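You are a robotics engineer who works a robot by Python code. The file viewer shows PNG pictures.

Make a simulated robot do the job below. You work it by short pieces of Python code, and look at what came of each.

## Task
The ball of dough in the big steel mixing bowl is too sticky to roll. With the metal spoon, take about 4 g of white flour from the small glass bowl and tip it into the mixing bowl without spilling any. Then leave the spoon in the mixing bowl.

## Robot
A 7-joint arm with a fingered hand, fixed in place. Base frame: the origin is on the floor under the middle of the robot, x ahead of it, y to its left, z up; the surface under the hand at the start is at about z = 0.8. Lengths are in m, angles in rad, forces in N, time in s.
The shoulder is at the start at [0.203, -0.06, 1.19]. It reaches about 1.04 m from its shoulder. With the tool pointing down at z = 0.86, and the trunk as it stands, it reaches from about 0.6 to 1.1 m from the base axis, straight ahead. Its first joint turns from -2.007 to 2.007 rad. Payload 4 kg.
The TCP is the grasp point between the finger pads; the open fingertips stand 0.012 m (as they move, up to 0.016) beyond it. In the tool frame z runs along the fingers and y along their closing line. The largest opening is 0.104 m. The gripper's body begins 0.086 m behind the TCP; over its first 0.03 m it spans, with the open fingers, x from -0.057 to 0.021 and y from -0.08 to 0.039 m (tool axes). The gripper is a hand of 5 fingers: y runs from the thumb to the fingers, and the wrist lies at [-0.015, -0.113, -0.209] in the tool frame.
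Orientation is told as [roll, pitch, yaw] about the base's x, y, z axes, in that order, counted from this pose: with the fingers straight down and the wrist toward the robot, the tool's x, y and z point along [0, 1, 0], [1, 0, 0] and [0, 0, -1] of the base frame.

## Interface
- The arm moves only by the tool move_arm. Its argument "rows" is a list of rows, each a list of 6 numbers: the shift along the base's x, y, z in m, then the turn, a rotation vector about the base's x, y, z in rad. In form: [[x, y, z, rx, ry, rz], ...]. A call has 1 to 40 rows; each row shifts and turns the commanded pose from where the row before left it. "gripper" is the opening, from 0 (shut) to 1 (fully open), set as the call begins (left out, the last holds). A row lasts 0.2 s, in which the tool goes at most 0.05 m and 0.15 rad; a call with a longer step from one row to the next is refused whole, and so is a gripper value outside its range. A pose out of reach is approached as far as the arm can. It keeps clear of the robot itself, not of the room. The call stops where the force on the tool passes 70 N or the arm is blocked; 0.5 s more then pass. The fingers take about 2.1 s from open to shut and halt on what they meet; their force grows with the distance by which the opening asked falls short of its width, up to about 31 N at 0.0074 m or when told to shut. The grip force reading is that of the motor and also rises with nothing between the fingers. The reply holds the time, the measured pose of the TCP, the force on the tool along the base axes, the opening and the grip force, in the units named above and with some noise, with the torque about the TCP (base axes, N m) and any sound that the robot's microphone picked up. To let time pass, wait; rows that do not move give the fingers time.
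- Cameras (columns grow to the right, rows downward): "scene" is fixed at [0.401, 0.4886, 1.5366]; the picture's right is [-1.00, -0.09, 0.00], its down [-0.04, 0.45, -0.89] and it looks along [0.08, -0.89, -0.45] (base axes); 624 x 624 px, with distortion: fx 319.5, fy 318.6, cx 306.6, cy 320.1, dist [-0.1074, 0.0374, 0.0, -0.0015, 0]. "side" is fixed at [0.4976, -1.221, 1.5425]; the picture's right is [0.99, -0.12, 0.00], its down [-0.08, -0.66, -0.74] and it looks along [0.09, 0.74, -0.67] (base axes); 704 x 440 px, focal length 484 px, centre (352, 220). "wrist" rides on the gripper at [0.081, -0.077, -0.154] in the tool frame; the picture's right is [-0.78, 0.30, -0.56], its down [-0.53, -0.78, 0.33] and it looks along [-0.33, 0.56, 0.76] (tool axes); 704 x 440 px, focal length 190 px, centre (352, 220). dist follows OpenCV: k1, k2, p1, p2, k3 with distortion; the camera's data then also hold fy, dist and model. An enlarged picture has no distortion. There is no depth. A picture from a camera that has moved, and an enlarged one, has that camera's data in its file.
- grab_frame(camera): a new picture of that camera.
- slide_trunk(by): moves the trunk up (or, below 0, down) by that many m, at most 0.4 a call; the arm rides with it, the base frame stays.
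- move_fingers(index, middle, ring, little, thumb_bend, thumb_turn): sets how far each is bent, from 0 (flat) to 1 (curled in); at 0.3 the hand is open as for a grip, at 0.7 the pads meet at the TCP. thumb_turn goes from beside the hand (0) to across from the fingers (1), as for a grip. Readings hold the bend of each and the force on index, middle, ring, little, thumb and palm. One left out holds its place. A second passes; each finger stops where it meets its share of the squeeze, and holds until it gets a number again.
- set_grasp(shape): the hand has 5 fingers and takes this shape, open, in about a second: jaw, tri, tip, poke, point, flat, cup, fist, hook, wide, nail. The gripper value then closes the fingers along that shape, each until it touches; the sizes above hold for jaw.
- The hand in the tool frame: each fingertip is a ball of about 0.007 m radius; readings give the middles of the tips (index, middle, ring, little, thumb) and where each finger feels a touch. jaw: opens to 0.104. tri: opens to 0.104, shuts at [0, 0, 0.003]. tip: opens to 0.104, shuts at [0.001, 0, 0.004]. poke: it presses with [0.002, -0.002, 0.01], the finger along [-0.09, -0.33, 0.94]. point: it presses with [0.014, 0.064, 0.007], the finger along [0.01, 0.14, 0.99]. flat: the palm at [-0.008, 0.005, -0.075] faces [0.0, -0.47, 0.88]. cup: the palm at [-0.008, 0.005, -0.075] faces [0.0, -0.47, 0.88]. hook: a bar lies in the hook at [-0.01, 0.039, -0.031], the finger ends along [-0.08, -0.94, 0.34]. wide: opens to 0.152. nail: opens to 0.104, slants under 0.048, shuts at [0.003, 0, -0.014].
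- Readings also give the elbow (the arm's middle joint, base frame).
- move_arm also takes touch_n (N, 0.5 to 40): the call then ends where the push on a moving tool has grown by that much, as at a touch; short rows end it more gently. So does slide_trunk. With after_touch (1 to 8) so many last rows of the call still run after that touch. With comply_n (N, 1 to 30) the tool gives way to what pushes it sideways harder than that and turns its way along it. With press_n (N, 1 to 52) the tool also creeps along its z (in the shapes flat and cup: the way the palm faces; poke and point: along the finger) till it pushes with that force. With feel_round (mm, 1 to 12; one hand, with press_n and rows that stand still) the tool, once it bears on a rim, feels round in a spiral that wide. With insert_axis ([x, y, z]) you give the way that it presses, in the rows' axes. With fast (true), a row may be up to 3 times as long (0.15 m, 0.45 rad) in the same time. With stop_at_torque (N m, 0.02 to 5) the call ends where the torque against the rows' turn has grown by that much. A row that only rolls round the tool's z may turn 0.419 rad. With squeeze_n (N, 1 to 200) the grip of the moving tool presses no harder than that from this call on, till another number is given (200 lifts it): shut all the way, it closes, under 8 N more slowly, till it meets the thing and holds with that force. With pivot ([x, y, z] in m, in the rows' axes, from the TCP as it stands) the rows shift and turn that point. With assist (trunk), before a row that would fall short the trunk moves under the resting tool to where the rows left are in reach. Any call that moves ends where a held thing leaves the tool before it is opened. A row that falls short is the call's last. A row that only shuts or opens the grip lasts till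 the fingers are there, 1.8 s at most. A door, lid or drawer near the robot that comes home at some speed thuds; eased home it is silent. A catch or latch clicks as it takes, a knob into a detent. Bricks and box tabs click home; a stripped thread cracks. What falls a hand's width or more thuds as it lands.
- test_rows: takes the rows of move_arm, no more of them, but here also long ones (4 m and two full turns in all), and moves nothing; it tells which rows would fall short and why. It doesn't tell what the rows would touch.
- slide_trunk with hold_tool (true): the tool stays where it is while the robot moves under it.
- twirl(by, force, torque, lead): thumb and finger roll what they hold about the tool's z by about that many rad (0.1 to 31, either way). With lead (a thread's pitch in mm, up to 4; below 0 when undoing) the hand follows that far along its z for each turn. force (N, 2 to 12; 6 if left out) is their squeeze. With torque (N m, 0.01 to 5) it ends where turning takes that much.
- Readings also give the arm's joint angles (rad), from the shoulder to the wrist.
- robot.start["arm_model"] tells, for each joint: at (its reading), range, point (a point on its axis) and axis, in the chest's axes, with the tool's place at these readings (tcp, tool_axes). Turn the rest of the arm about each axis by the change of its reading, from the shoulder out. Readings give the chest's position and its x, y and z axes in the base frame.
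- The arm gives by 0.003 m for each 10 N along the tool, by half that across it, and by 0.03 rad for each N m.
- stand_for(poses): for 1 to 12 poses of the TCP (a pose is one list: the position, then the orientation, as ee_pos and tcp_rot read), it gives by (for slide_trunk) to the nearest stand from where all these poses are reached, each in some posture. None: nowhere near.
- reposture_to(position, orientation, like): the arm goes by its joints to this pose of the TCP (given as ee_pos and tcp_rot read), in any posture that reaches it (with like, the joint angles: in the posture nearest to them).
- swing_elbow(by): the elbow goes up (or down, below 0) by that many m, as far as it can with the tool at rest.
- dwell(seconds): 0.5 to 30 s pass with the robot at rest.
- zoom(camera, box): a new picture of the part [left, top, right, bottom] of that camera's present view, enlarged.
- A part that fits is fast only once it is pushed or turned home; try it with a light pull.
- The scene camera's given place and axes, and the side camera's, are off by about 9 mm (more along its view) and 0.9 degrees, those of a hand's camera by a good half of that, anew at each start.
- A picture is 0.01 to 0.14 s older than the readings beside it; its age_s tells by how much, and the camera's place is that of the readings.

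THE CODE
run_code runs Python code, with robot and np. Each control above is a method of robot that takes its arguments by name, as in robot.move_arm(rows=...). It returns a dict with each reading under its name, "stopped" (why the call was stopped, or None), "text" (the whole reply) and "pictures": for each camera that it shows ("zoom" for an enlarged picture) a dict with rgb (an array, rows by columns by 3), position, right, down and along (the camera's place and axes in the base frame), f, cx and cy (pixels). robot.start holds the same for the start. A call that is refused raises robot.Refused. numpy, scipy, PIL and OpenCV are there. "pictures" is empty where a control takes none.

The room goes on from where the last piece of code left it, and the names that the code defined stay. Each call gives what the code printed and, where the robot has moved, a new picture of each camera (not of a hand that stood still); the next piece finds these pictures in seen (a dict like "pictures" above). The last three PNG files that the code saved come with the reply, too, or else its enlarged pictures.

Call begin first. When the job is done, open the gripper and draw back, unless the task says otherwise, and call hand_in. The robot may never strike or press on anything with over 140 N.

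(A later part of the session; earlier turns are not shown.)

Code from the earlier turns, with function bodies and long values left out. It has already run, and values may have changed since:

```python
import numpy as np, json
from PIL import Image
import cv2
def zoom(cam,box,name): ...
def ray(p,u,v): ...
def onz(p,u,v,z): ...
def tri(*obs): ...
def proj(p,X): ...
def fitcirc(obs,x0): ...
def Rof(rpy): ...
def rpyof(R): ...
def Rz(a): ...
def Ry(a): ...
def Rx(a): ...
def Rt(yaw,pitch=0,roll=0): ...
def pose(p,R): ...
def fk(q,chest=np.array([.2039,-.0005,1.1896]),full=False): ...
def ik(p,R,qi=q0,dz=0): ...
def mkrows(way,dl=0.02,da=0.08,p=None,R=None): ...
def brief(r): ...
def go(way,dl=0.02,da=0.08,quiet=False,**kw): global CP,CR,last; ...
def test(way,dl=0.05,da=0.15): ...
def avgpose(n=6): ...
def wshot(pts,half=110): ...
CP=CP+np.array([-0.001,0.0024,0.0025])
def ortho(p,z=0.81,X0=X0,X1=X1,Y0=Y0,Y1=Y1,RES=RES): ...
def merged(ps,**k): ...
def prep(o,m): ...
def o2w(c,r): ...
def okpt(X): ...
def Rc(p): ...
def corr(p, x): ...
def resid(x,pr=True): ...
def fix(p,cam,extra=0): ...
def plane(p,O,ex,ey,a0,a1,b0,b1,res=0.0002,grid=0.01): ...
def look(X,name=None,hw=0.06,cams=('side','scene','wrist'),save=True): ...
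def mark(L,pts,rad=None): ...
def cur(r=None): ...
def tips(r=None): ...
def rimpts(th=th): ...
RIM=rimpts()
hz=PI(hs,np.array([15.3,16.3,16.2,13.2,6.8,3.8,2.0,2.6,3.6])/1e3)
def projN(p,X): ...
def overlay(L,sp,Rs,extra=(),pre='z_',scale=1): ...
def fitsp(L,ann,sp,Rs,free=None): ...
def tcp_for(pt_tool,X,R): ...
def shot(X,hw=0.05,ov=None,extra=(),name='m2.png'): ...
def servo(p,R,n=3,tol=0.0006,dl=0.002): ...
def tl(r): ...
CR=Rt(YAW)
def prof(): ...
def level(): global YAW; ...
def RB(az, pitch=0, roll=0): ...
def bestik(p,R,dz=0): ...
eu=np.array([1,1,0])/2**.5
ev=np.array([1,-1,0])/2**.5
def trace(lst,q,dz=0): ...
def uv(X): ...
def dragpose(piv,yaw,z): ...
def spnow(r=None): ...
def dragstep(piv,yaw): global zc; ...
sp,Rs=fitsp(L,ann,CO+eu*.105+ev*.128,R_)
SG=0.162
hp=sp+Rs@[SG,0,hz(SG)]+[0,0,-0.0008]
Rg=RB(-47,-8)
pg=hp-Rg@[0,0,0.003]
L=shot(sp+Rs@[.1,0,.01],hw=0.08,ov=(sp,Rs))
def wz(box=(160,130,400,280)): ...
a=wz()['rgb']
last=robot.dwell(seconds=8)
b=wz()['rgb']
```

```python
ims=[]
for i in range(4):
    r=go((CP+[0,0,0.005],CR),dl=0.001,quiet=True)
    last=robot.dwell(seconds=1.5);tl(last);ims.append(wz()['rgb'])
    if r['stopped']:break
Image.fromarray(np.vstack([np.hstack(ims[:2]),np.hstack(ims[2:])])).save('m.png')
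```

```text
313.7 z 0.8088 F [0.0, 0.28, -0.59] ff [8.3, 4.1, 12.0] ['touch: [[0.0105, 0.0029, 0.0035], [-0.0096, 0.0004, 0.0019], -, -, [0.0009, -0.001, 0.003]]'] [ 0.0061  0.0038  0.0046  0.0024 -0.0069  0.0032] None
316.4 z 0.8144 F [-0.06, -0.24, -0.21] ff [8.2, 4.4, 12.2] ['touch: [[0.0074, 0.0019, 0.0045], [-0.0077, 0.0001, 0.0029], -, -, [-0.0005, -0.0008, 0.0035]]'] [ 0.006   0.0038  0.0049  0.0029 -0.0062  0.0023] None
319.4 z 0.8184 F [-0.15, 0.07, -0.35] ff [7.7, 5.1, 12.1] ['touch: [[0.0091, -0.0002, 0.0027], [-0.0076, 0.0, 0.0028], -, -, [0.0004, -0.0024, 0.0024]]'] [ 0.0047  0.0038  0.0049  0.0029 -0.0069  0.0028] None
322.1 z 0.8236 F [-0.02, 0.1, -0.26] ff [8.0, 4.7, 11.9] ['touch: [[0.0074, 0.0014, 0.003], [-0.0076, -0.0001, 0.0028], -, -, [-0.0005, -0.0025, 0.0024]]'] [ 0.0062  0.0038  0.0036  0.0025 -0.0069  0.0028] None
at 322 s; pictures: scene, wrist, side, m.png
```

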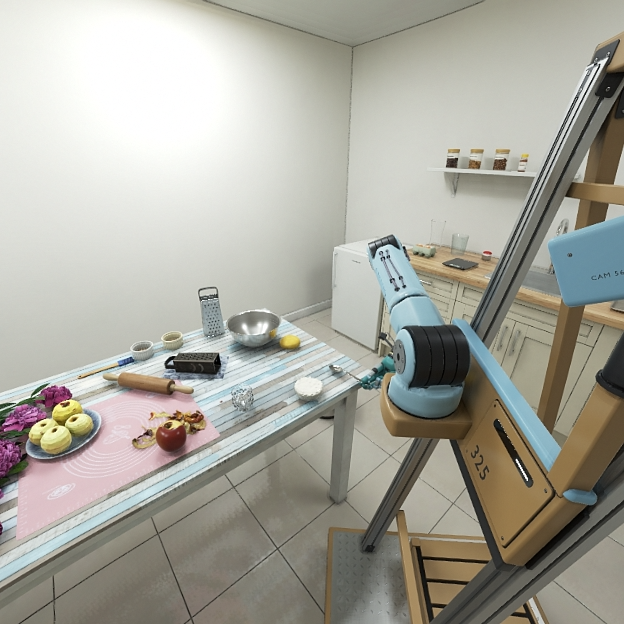

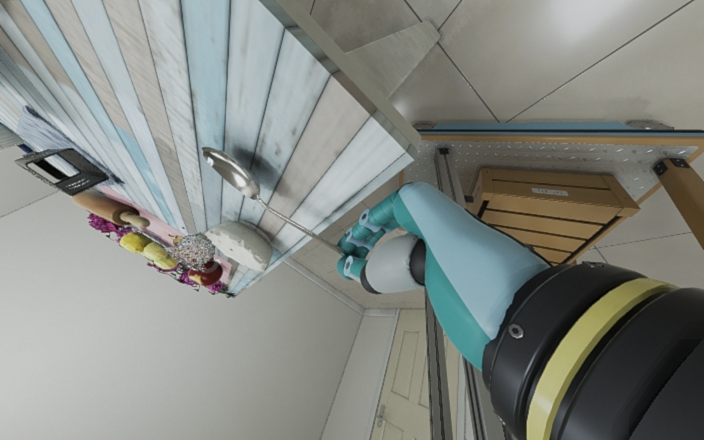

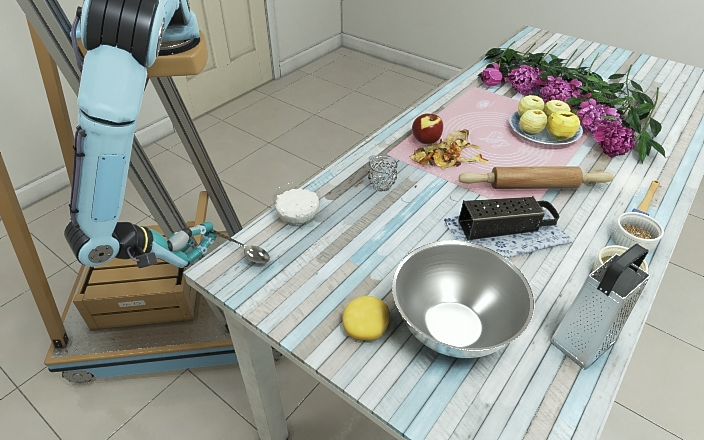

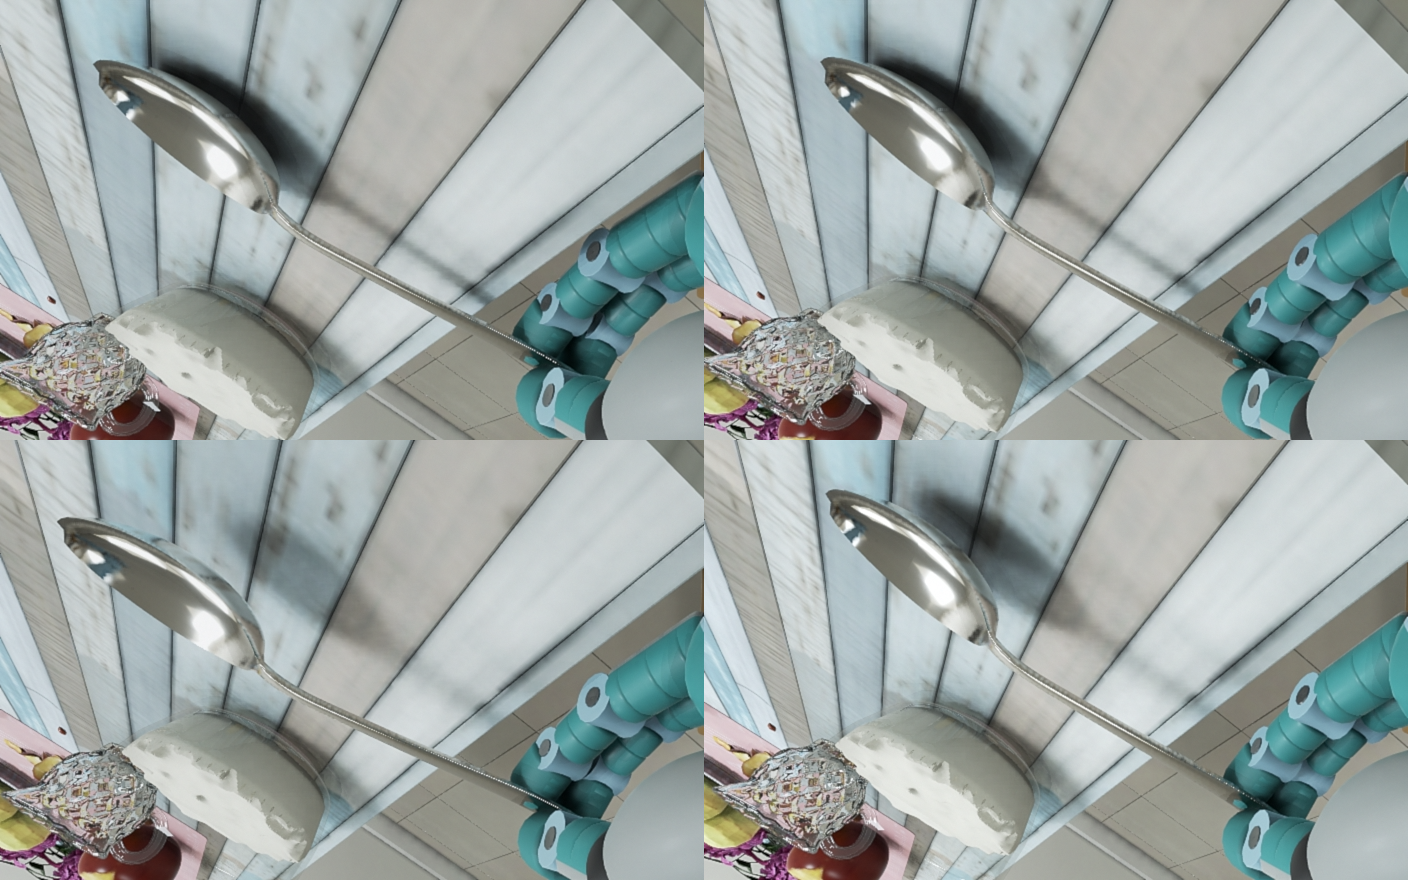

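```python
r=go((CP+[0,0,0.04],CR),dl=0.003,quiet=True);tl(r)
r=go((CP+ev*0.05-eu*0.0,CR),dl=0.004,quiet=True);tl(r)
r=go((CP+[0,0,0.0],CR),quiet=True)
def series(n=12,dt=1.0,box=(165,120,305,208)):
    ims=[]
    for i in range(n):
        r=robot.dwell(seconds=dt);p=wz(box);im=cv2.resize(p['rgb'],(352,220),interpolation=cv2.INTER_AREA)
        for x in range(0,352,44): cv2.line(im,(x,0),(x,219),(255,0,0),1) if x in (88,176) else None
        cv2.line(im,(0,66),(351,66),(255,0,0),1)
        cv2.putText(im,f"{r['time']} {[r['finger forces'][k] for k in (0,1,4)]}",(3,214),0,.45,(255,0,0),1);ims.append(im)
    return ims
def mont(ims,n=4,name='m.png'):
    while len(ims)%n: ims=ims+[ims[0]*0]
    Image.fromarray(np.vstack([np.hstack(ims[i:i+n]) for i in range(0,len(ims),n)])).save(name)
A=series(8)
last=robot.move_arm(rows=[[0]*6]*4,gripper=0.0,squeeze_n=22);tl(last);print(last['grasp_force'],last['grip_width'])
A+=series(12)
mont(A)
```

```text
325.2 z 0.8638 F [0.7, 0.7, -0.8] ff [8.1, 4.8, 11.9] ['touch: [[0.0068, 0.0021, 0.0026], [-0.0083, 0.0001, 0.003], -, -, [-0.0012, -0.0014, 0.0029]]'] [ 0.0062  0.0038  0.0036  0.0025 -0.0069  0.0028] None
328.4 z 0.8651 F [0.3, -0.6, -1.1] ff [7.0, 5.2, 11.8] ['touch: [[0.0085, 0.0006, 0.0024], [-0.0076, -0.0012, 0.0017], -, -, [-0.0014, -0.0021, 0.0018]]'] [ 0.0056  0.0039  0.0038  0.0032 -0.0074  0.002 ] None
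337.6 z 0.8651 F [0.08, -0.05, -0.69] ff [12.6, 7.5, 20.0] ['touch: [[0.0108, 0.0002, 0.0035], [-0.0131, -0.0014, 0.0022], -, -, [0.0003, -0.0016, 0.0038]]'] [ 0.0037  0.0026  0.0032  0.0019 -0.0062  0.0036] None
22.2 0.0007
at 350 s; pictures: scene, wrist, side, m.png
```

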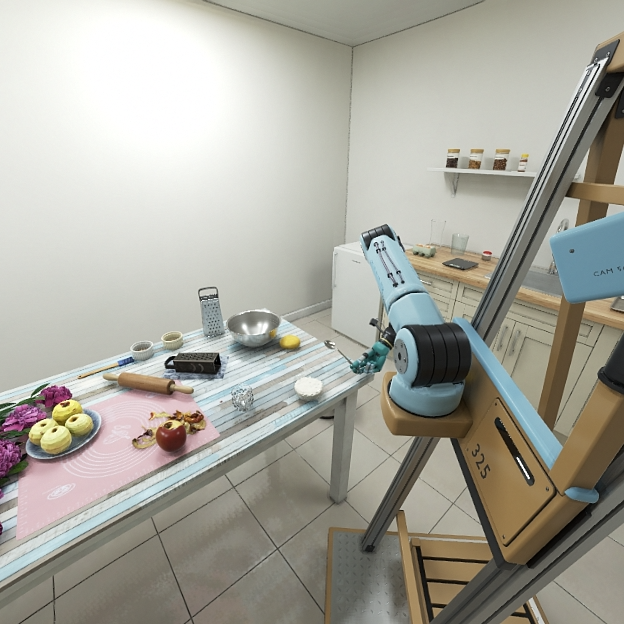

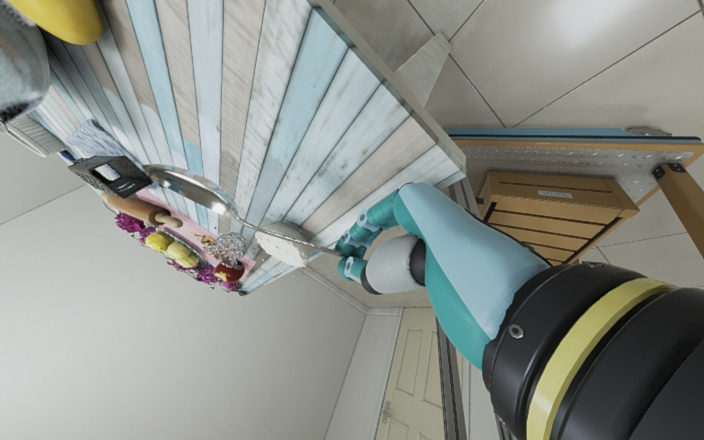

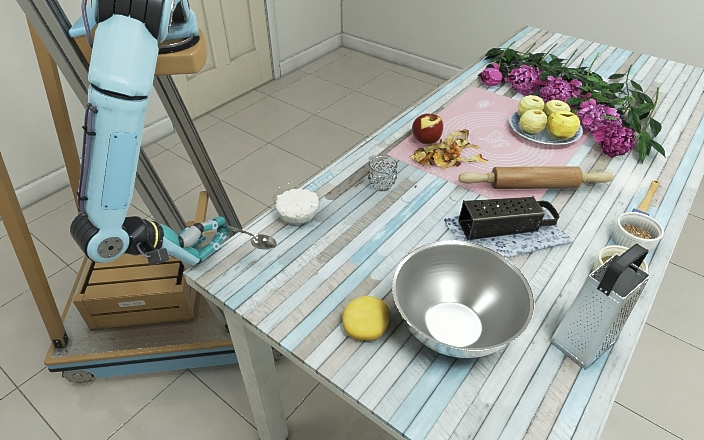

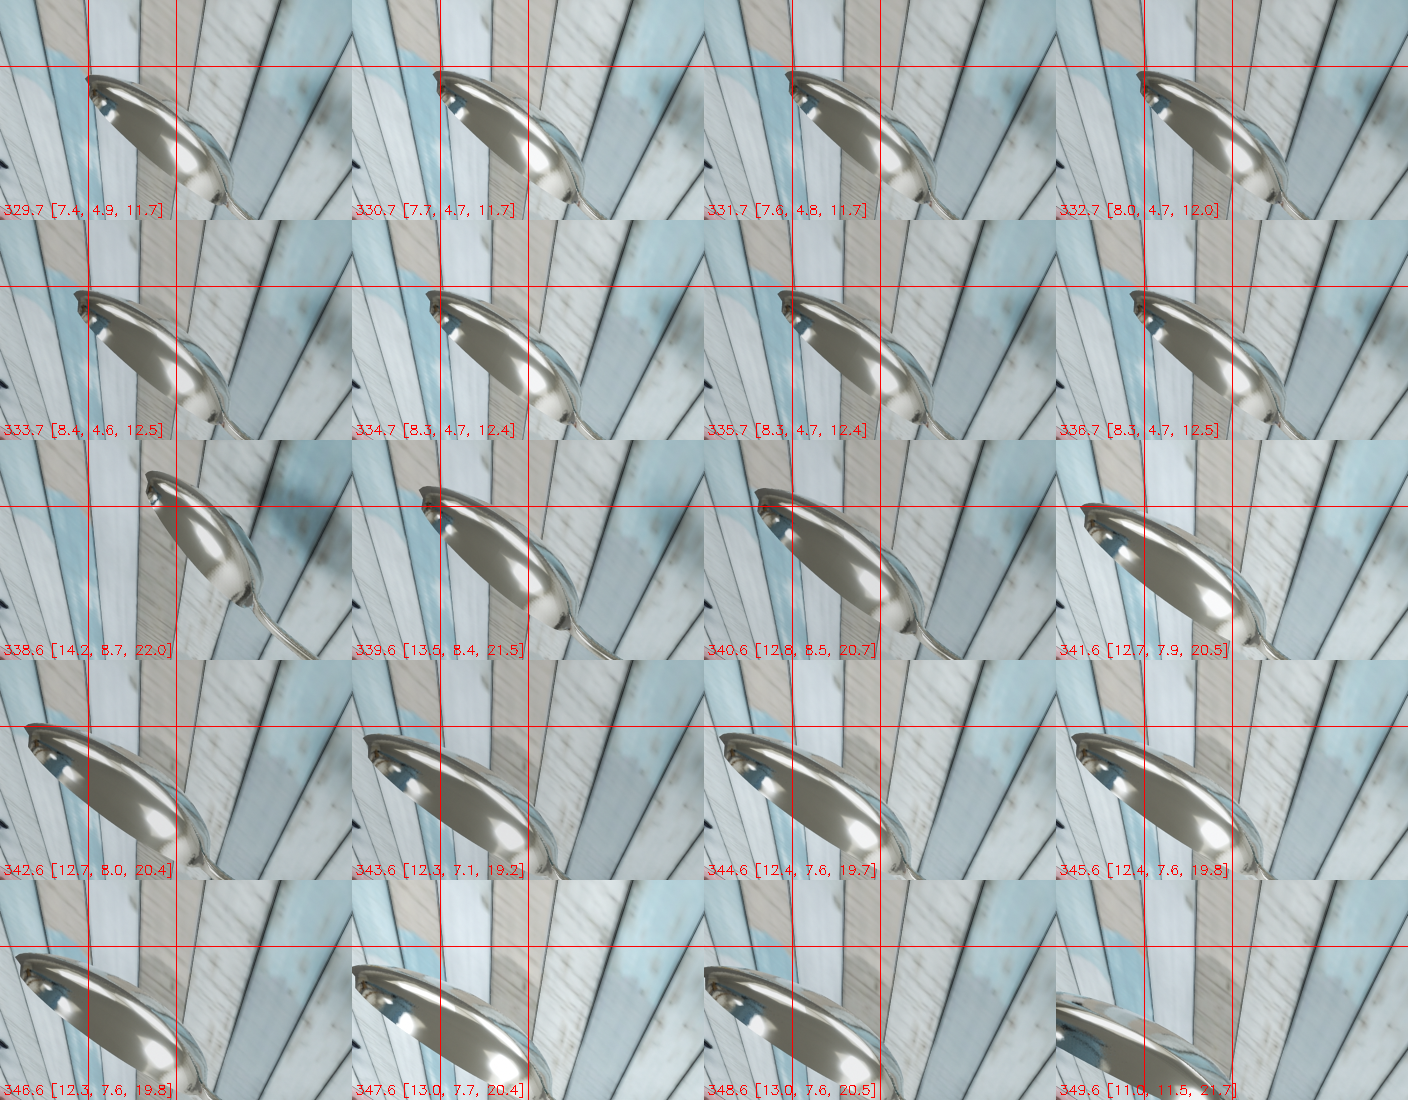

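```python
last=robot.move_arm(rows=[[0]*6]*2,gripper=0.0,squeeze_n=12);print(last['text'])
p,R=cur()
L=shot(p+R@[.05,0,0],hw=0.085)
```

```text
time: 350.6
ee_pos: [0.3167, -0.4724, 0.8651]
tcp_rot: [1.519, 1.44, -0.866]
contact_force: [-0.9, 0.3, -0.9]
mean force: [0.13, -0.1, -0.79]
wrist_torque: [0.03, 0.02, -0.02]
grip_width: 0.0004
grasp_force: 12.4
shape: tri
bend: [0.71, 0.71, 1.0, 1.0, 0.7, 1.0]
finger forces: [6.5, 4.7, 0.0, 0.1, 11.0, 0.0]
fingertips: [[0.0077, 0.0046, 0.0026], [-0.0089, 0.0064, 0.003], [-0.0246, -0.004, -0.0651], [-0.0371, -0.0057, -0.0704], [-0.003, -0.0068, 0.0029]]
touch: [[0.007, -0.0011, 0.0016], [-0.0077, 0.0011, 0.0032], -, -, [-0.0026, -0.0015, 0.002]]
joint angles: [1.36, 1.206, -0.412, 1.747, 1.025, 1.363, -0.194]
elbow: [0.2719, -0.4604, 1.3105]
joints allow a turn about the tool's z of: [1.571, -1.396]
trunk travel left (down, up): [-0.728, 0.182]
chest position: [0.2033, -0.0018, 1.1928]
chest axes: [[1.0, 0.0, -0.0005], [0.0, 1.0, 0.0014], [0.0005, -0.0014, 1.0]]
at 351 s; pictures: scene, wrist, side, m2.png
```

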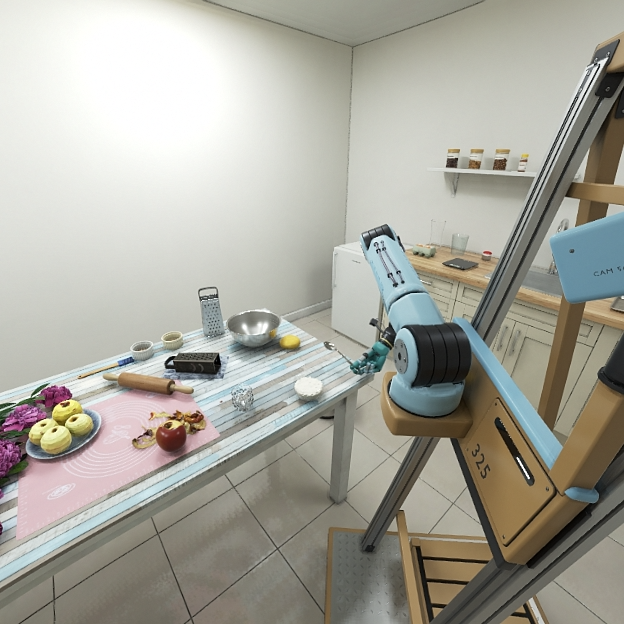

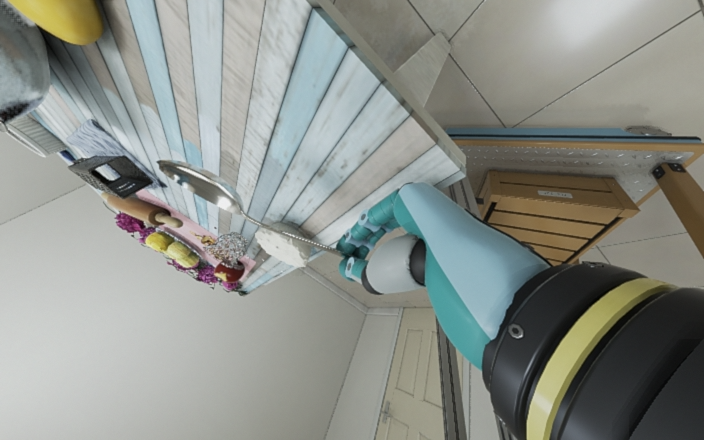

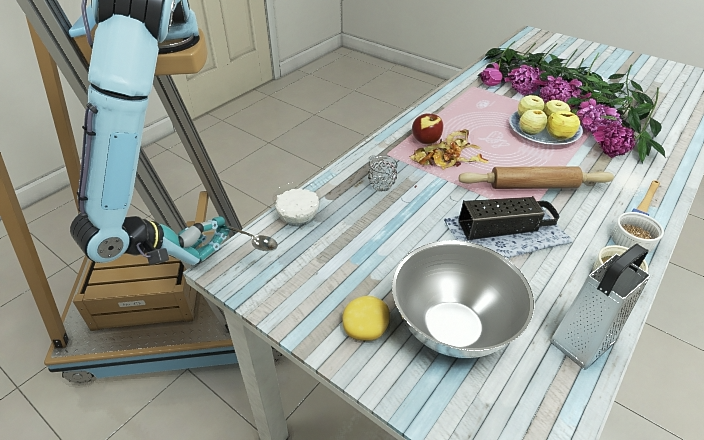

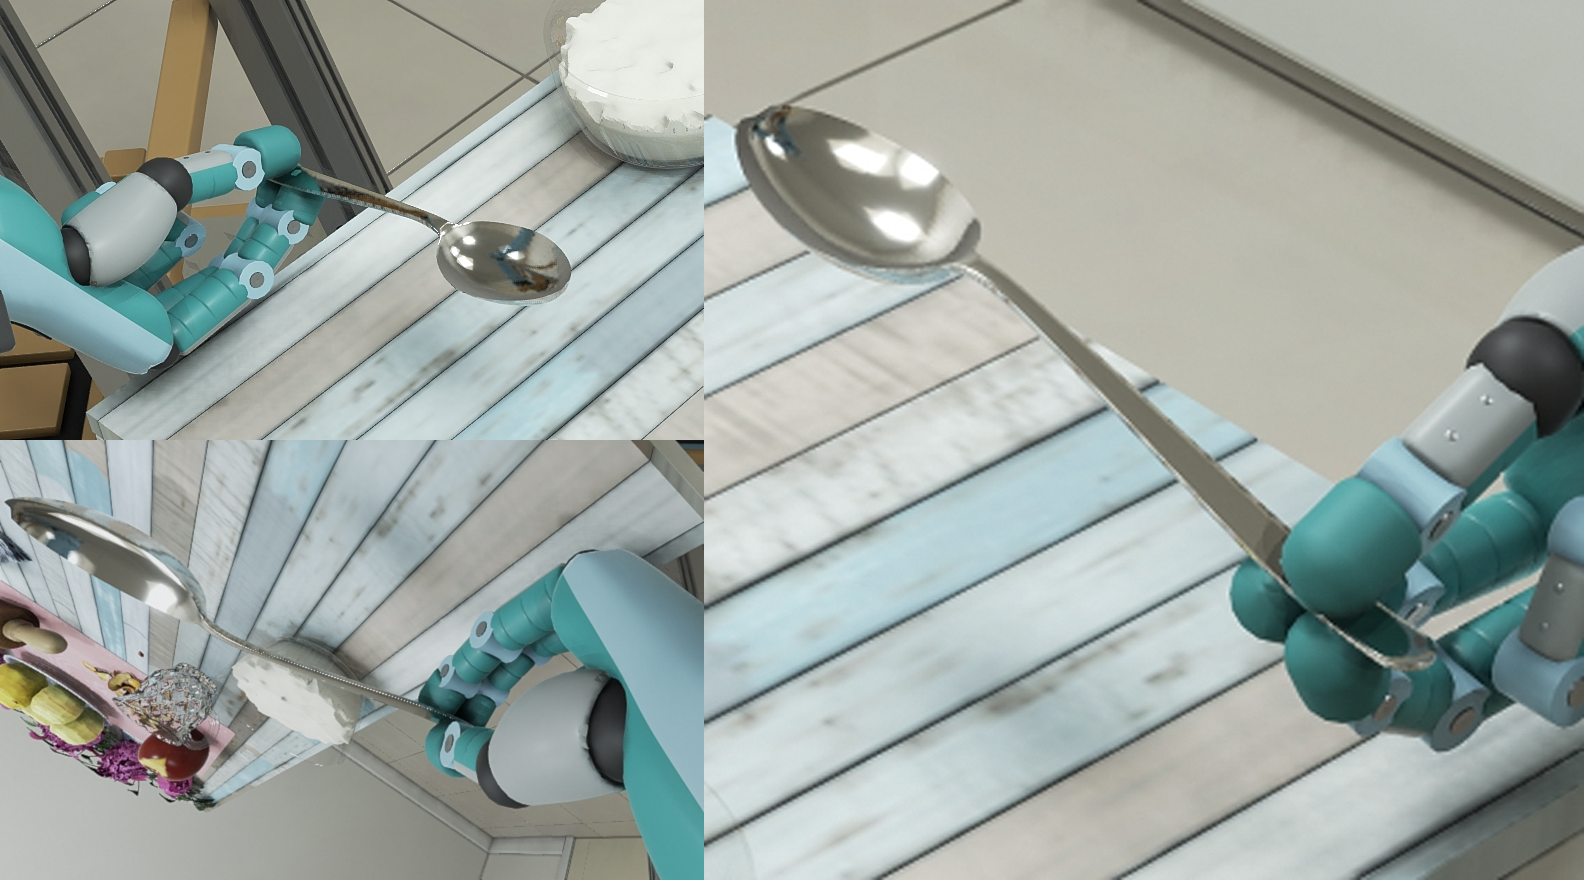

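```python
A=series(20,1.0,box=(135,130,275,218));mont(A)
```

```text
at 371 s; pictures: scene, wrist, side, m.png
```

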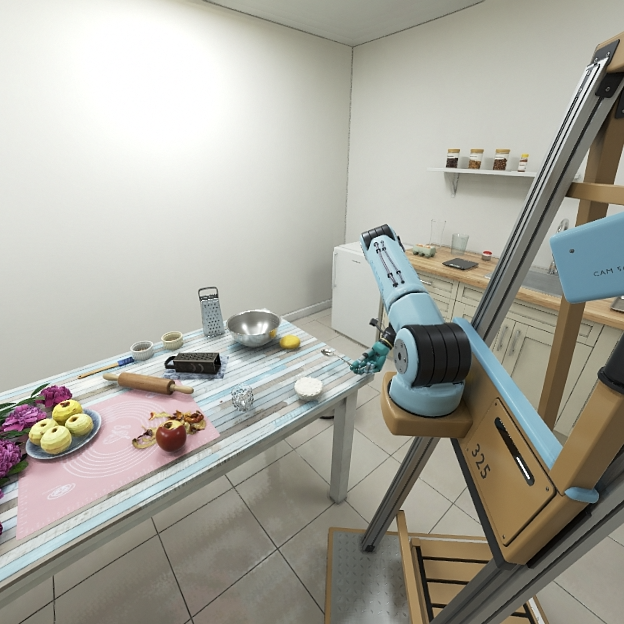

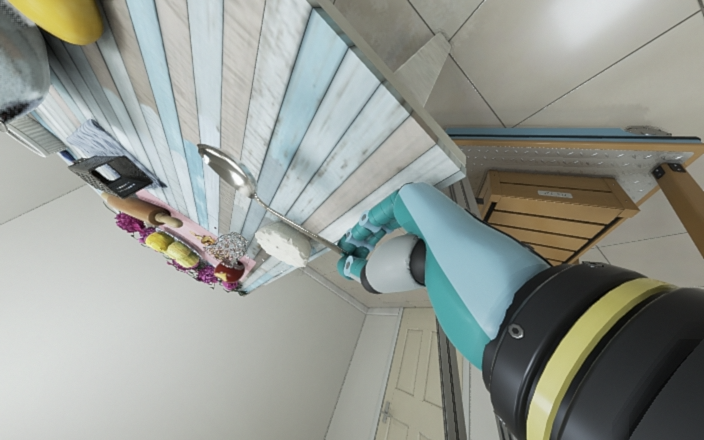

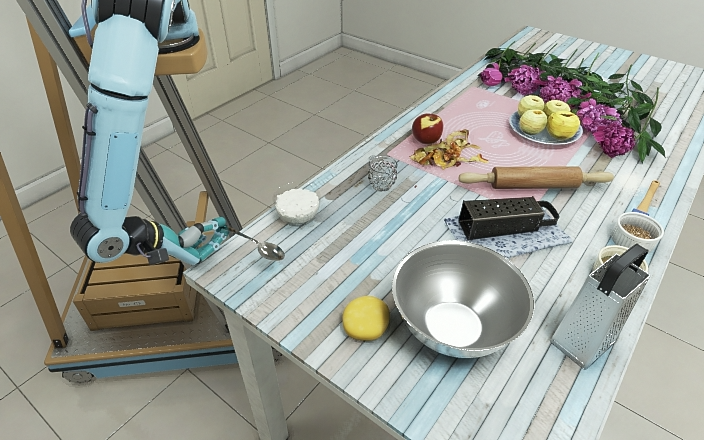

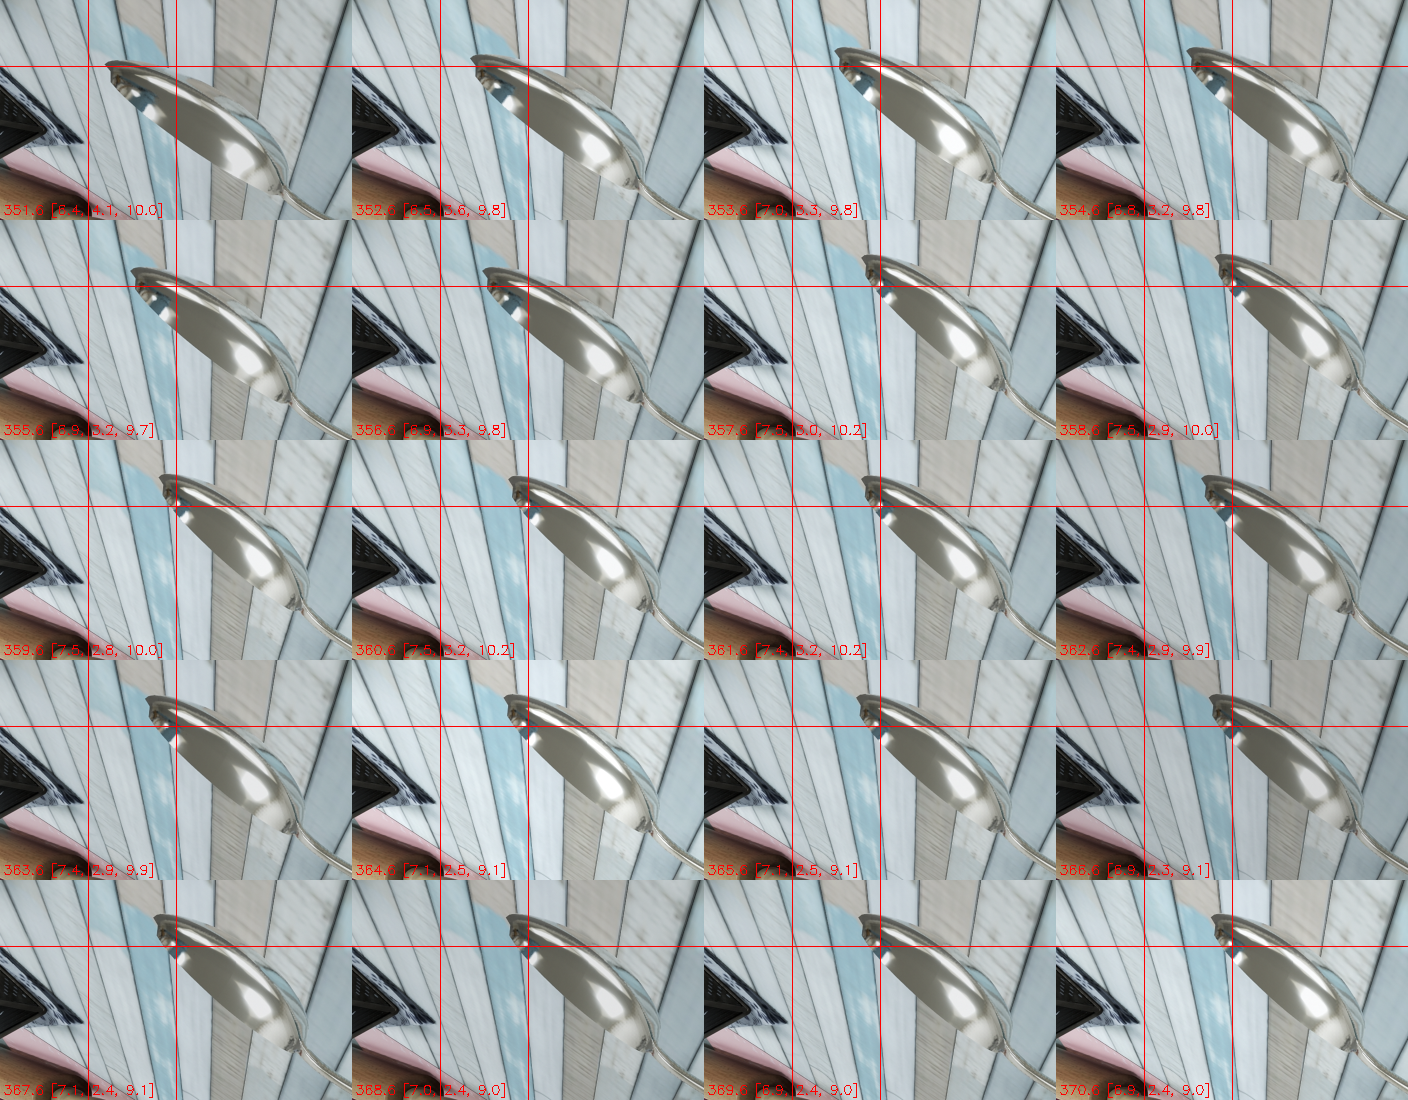

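```python
last=robot.dwell(seconds=1);tl(last)
p,R=cur()
L=look(p+R@[.075,0,0],hw=0.075)
```

```text
371.6 z 0.8651 F [-0.11, 0.26, -0.43] ff [6.8, 2.4, 8.8] ['touch: [[0.0069, 0.0003, 0.0019], [-0.0074, -0.002, 0.0027], -, -, [-0.0006, -0.0025, 0.0033]]'] [ 0.0063  0.004   0.0041  0.003  -0.0073  0.0035] None
at 372 s; pictures: scene, wrist, side, z_side.png, z_scene.png, z_wrist.png
```

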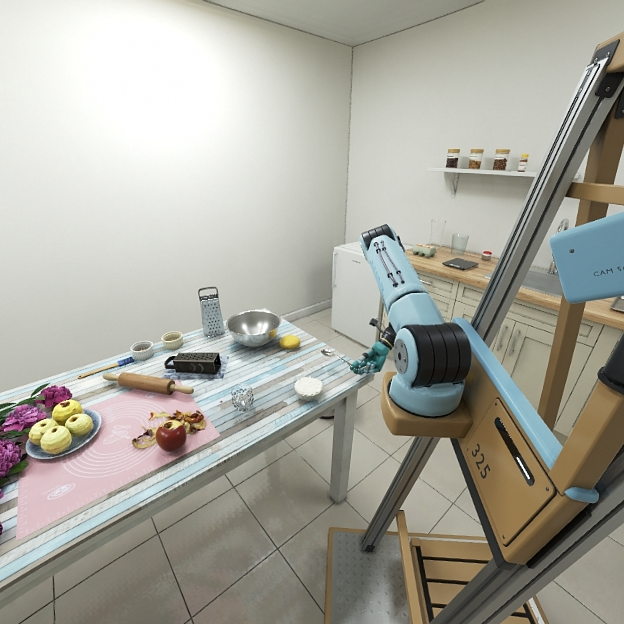

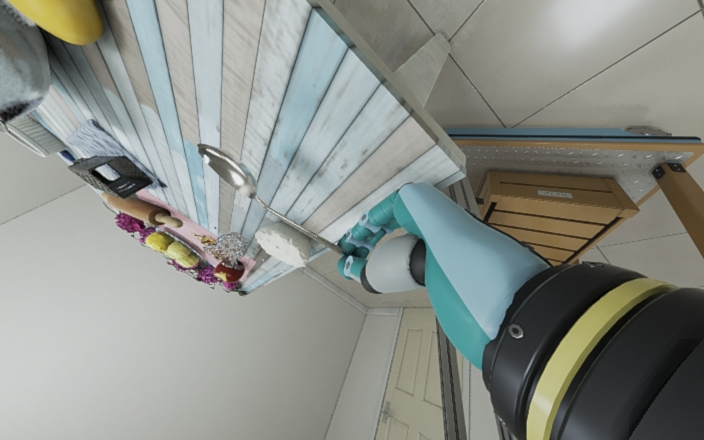

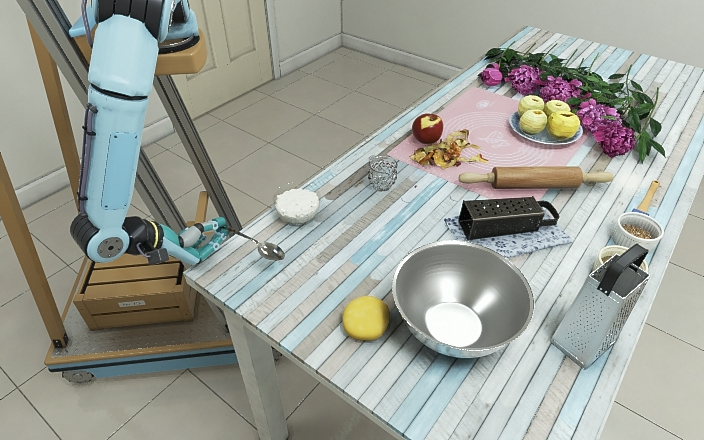

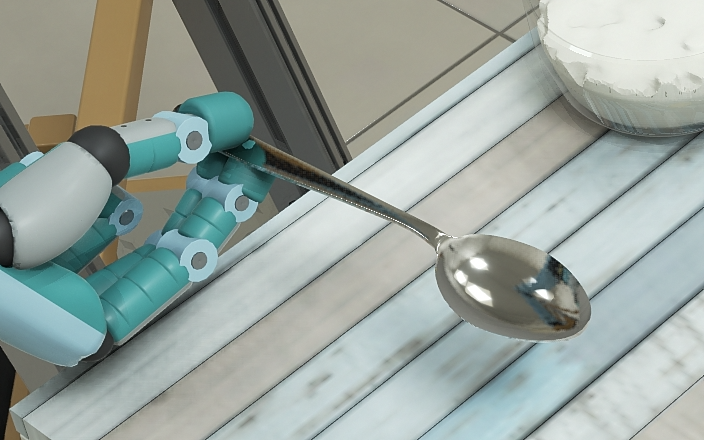

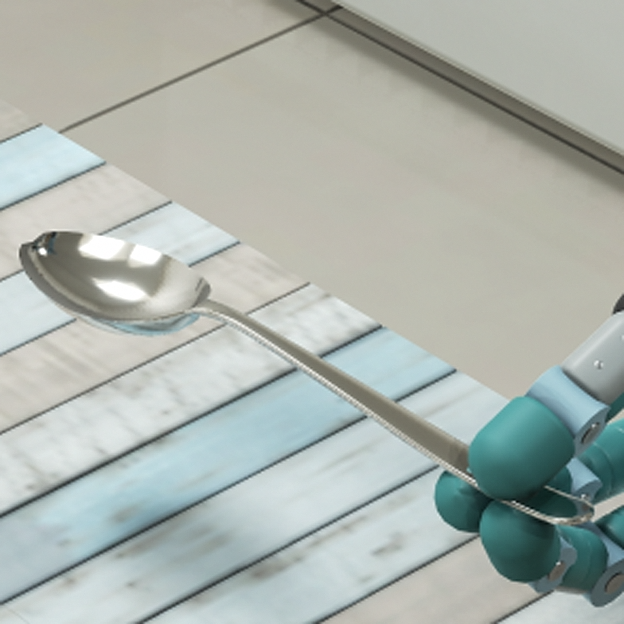

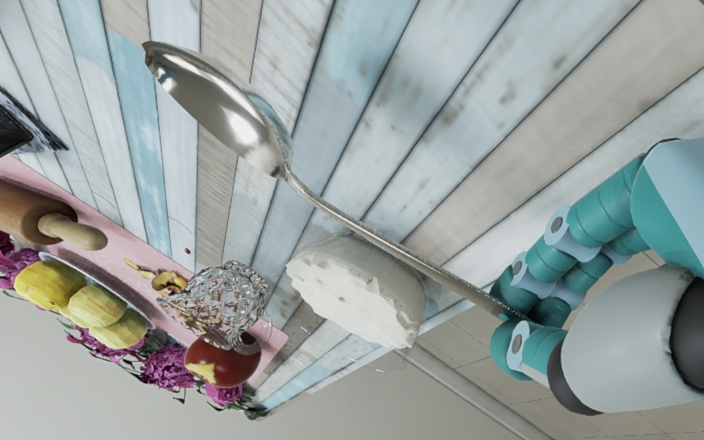

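```python
ann={'side':dict(tip=(588,322),neck=(442,241),rim=[(470,235),(505,238),(545,253),(578,280),(560,338),(520,336),(475,322),(445,292),(436,265)],han=[(280,151),(350,186),(280,177),(350,205)]),
'scene':dict(tip=(22,247),neck=(205,303),end=(591,510),rim=[(55,231),(100,236),(150,249),(192,270),(35,276),(75,303),(120,318),(165,318)],han=[(330,366),(440,429),(320,383),(430,455)])}
p,R=cur()
R_=Rz(np.radians(140))@Ry(np.radians(-3));s0=p-R_@[SG,0,hz(SG)]
sp,Rs=fitsp(L,ann,s0,R_)
spT=R.T@(sp-p);RsT=R.T@Rs
print('pinch in spoon frame',Rs.T@(p+R@[0,0,.003]-sp),'tip in tool',spT+RsT@RIM[0],'bowl centre',spT+RsT@[.03,0,.0124])
o=overlay(L,sp,Rs,pre=None)
Image.fromarray(np.hstack([np.vstack([o['side'],o['wrist']]),cv2.resize(o['scene'],(880,880))])).save('m2.png')
```

```text
rms mm 0.83 origin [ 0.4432 -0.5745  0.8513] yaw,pitch,roll [139.871   -4.2364  -1.3332]
pinch in spoon frame [0.1627 0.0005 0.0018] tip in tool [0.1605 0.022  0.0215] bowl centre [0.1312 0.0163 0.0182]
at 372 s; pictures: m2.png
```

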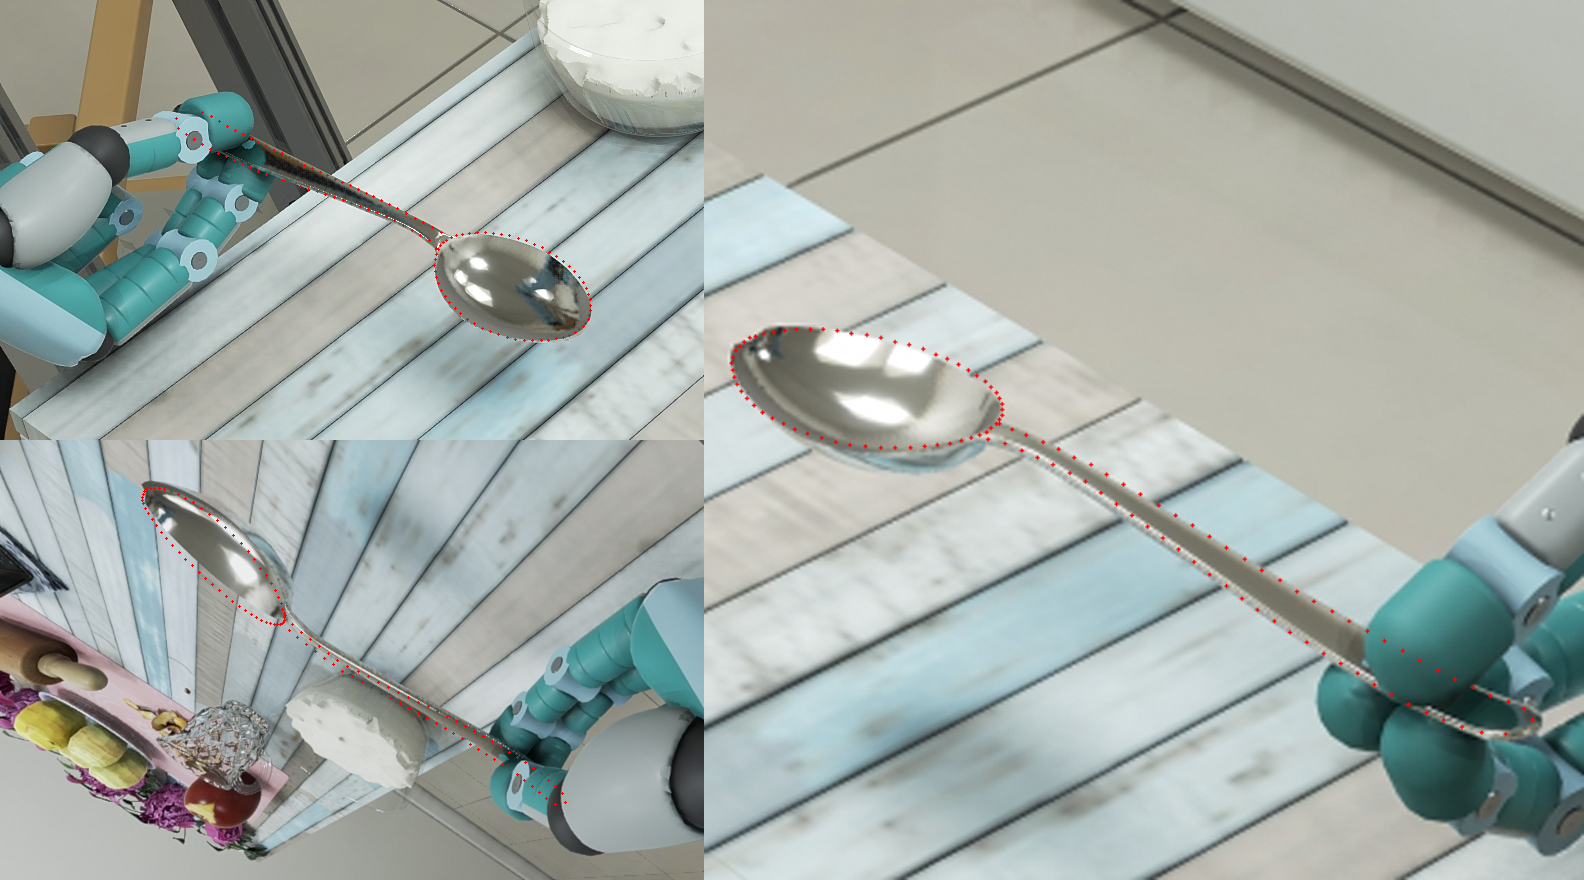

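```python
BC=np.array([.03,0,.0124]);TIP=RIM[0].copy()
def RS(az,pitch=0,roll=0): return Rz(np.radians(az+180))@Ry(-np.radians(pitch-2.3))@Rx(np.radians(roll))
def SPose(X,az,pitch=0,roll=0,ref=BC):
    R=RS(az,pitch,roll)@RsT.T; return np.array(X,float)-R@(spT+RsT@ref),R
def tst(way):
    rows,_,_=mkrows(way,10,10); return robot.test_rows(rows=rows)['text'].split('fingertips')[0]
G=np.array([.476,-.3812,.8425]);B=np.array([.7475,-.721,.80])
Bn=B+np.array([-.015,.015,0])
for azg,azb,rl in ((-45,-70,0),(-45,-85,0),(-45,-100,0),(-45,-115,0),(-45,-130,0),(-45,-100,-30),(-45,-100,30)):
    way=[SPose([.44,-.55,.93],-42),SPose(G+[0,0,.08],azg),SPose(G+[0,0,.04],azg,45),SPose(G+[0,0,0],azg,45),SPose(G+[0,0,.03],azg,0),SPose(G+[0,0,.13],azg,0)]
    way+=[SPose((G+[0,0,.13])*(1-t)+(Bn+[0,0,.17])*t,azg+(azb-azg)*t) for t in (.33,.66,1)]
    way+=[SPose(Bn+[0,0,z],azb,pt,rl*pt/80) for z,pt in ((.14,10),(.10,25),(.075,45),(.06,60),(.06,70),(.06,80))]
    print(azg,azb,rl,tst(way))
```

```text
-45 -70 0 would fall short: row 14, 15 (row 14: the arm is stretched; short by 0.008 m and 0.052 rad; no clear posture reaches the last pose from here; it does with the tool turned by [-0.122, 0.157, -0.489] rad about the base axes; with assist the robot looks for a place from which the rows are in reach)

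-45 -85 0 every row is in reach

-45 -100 0 every row is in reach

-45 -115 0 every row is in reach

-45 -130 0 every row is in reach

-45 -100 -30 every row is in reach

-45 -100 30 would fall short: row 15 (row 15: the arm is stretched; short by 0.026 m and 0.192 rad; no clear posture reaches the last pose from here; with assist the robot looks for a place from which the rows are in reach)
at 372 s; pictures: scene, wrist, side
```

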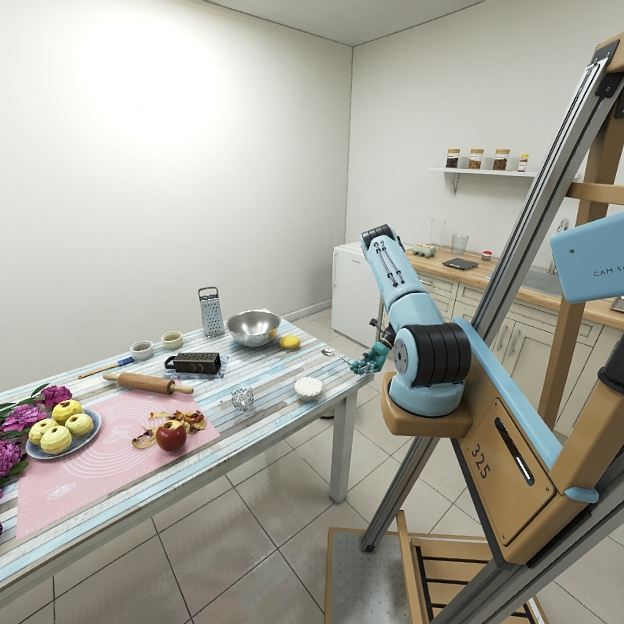

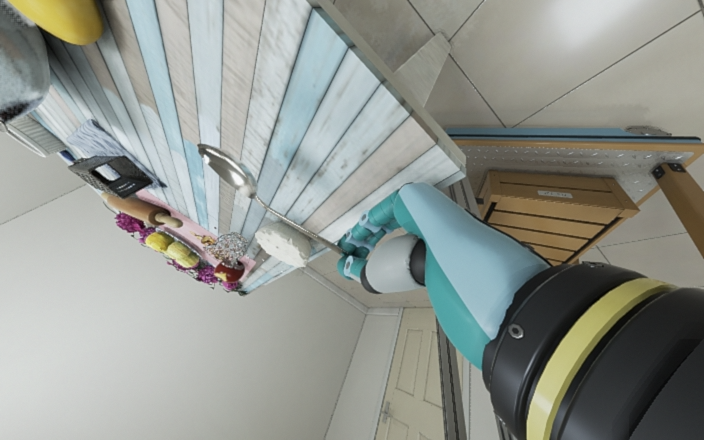

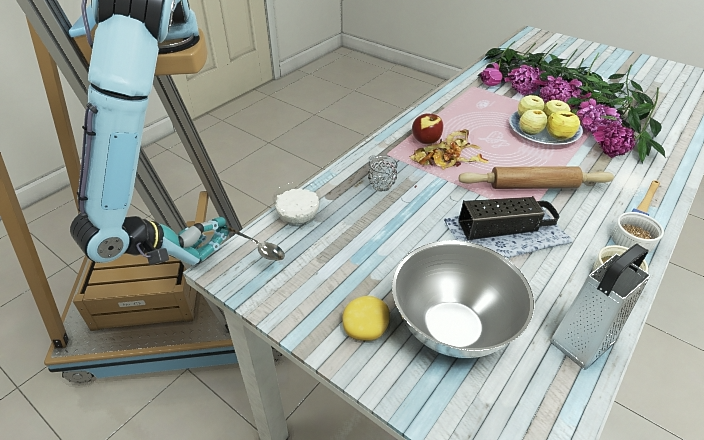

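```python
def snap(box=(150,110,320,216)):
    im=cv2.resize(wz(box)['rgb'],(352,220),interpolation=cv2.INTER_AREA);r=last
    cv2.line(im,(100,0),(100,219),(255,0,0),1);cv2.line(im,(0,72),(351,72),(255,0,0),1)
    cv2.putText(im,f"{r['time']} {[r['finger forces'][k] for k in (0,1,4)]}",(3,214),0,.45,(255,0,0),1);return im
def step(w,dl=0.006,da=0.025,**k):
    r=go(w,dl=dl,da=da,quiet=True,**k)
    print(r['time'],'err',((np.array(r['ee_pos'])-CP)*1e3).round(0),'q',r['joint angles'],'ff',[r['finger forces'][k] for k in (0,1,4)],r['stopped']);return r
A=[]
AZG,AZB=-45,-95
step(SPose([.42,-.53,.94],-42));A.append(snap())
step(SPose(G+[0,0,.12],AZG));A.append(snap())
carry=[SPose((G+[0,0,.12])*(1-t)+(Bn+[0,0,.17])*t,AZG+(AZB-AZG)*t) for t in np.linspace(0,1,7)[1:]]
for w in carry:
    r=step(w,dl=0.008);A.append(snap())
    if r['stopped']:break
mont(A)
```

```text
374.5 err [-3.  4.  2.] q [1.365, 1.033, -0.426, 1.963, 1.052, 1.332, -0.337] ff [6.9, 2.8, 9.4] None
380.5 err [-0.  4.  3.] q [1.278, 0.906, -0.344, 2.456, 1.297, 1.112, -0.618] ff [7.3, 2.3, 9.2] None
382.8 err [-1.  3.  2.] q [1.21, 0.881, -0.276, 2.421, 1.497, 1.115, -0.499] ff [7.3, 2.6, 9.5] None
385.2 err [-2.  5.  1.] q [1.15, 0.871, -0.197, 2.363, 1.698, 1.086, -0.386] ff [7.1, 2.5, 9.3] None
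387.6 err [-1.  4.  1.] q [1.082, 0.867, -0.133, 2.278, 1.897, 1.018, -0.262] ff [7.2, 2.6, 9.2] None
390.1 err [-1.  3. -0.] q [1.011, 0.876, -0.082, 2.159, 2.08, 0.918, -0.148] ff [7.1, 2.7, 9.5] None
392.9 err [-2.  5.  1.] q [0.939, 0.909, -0.049, 2.005, 2.244, 0.796, -0.052] ff [7.1, 3.0, 9.6] None
396.4 err [-3.  7.  1.] q [0.869, 0.96, -0.035, 1.806, 2.388, 0.63, 0.045] ff [6.9, 3.5, 9.8] None
at 396 s; pictures: scene, wrist, side, m.png
```

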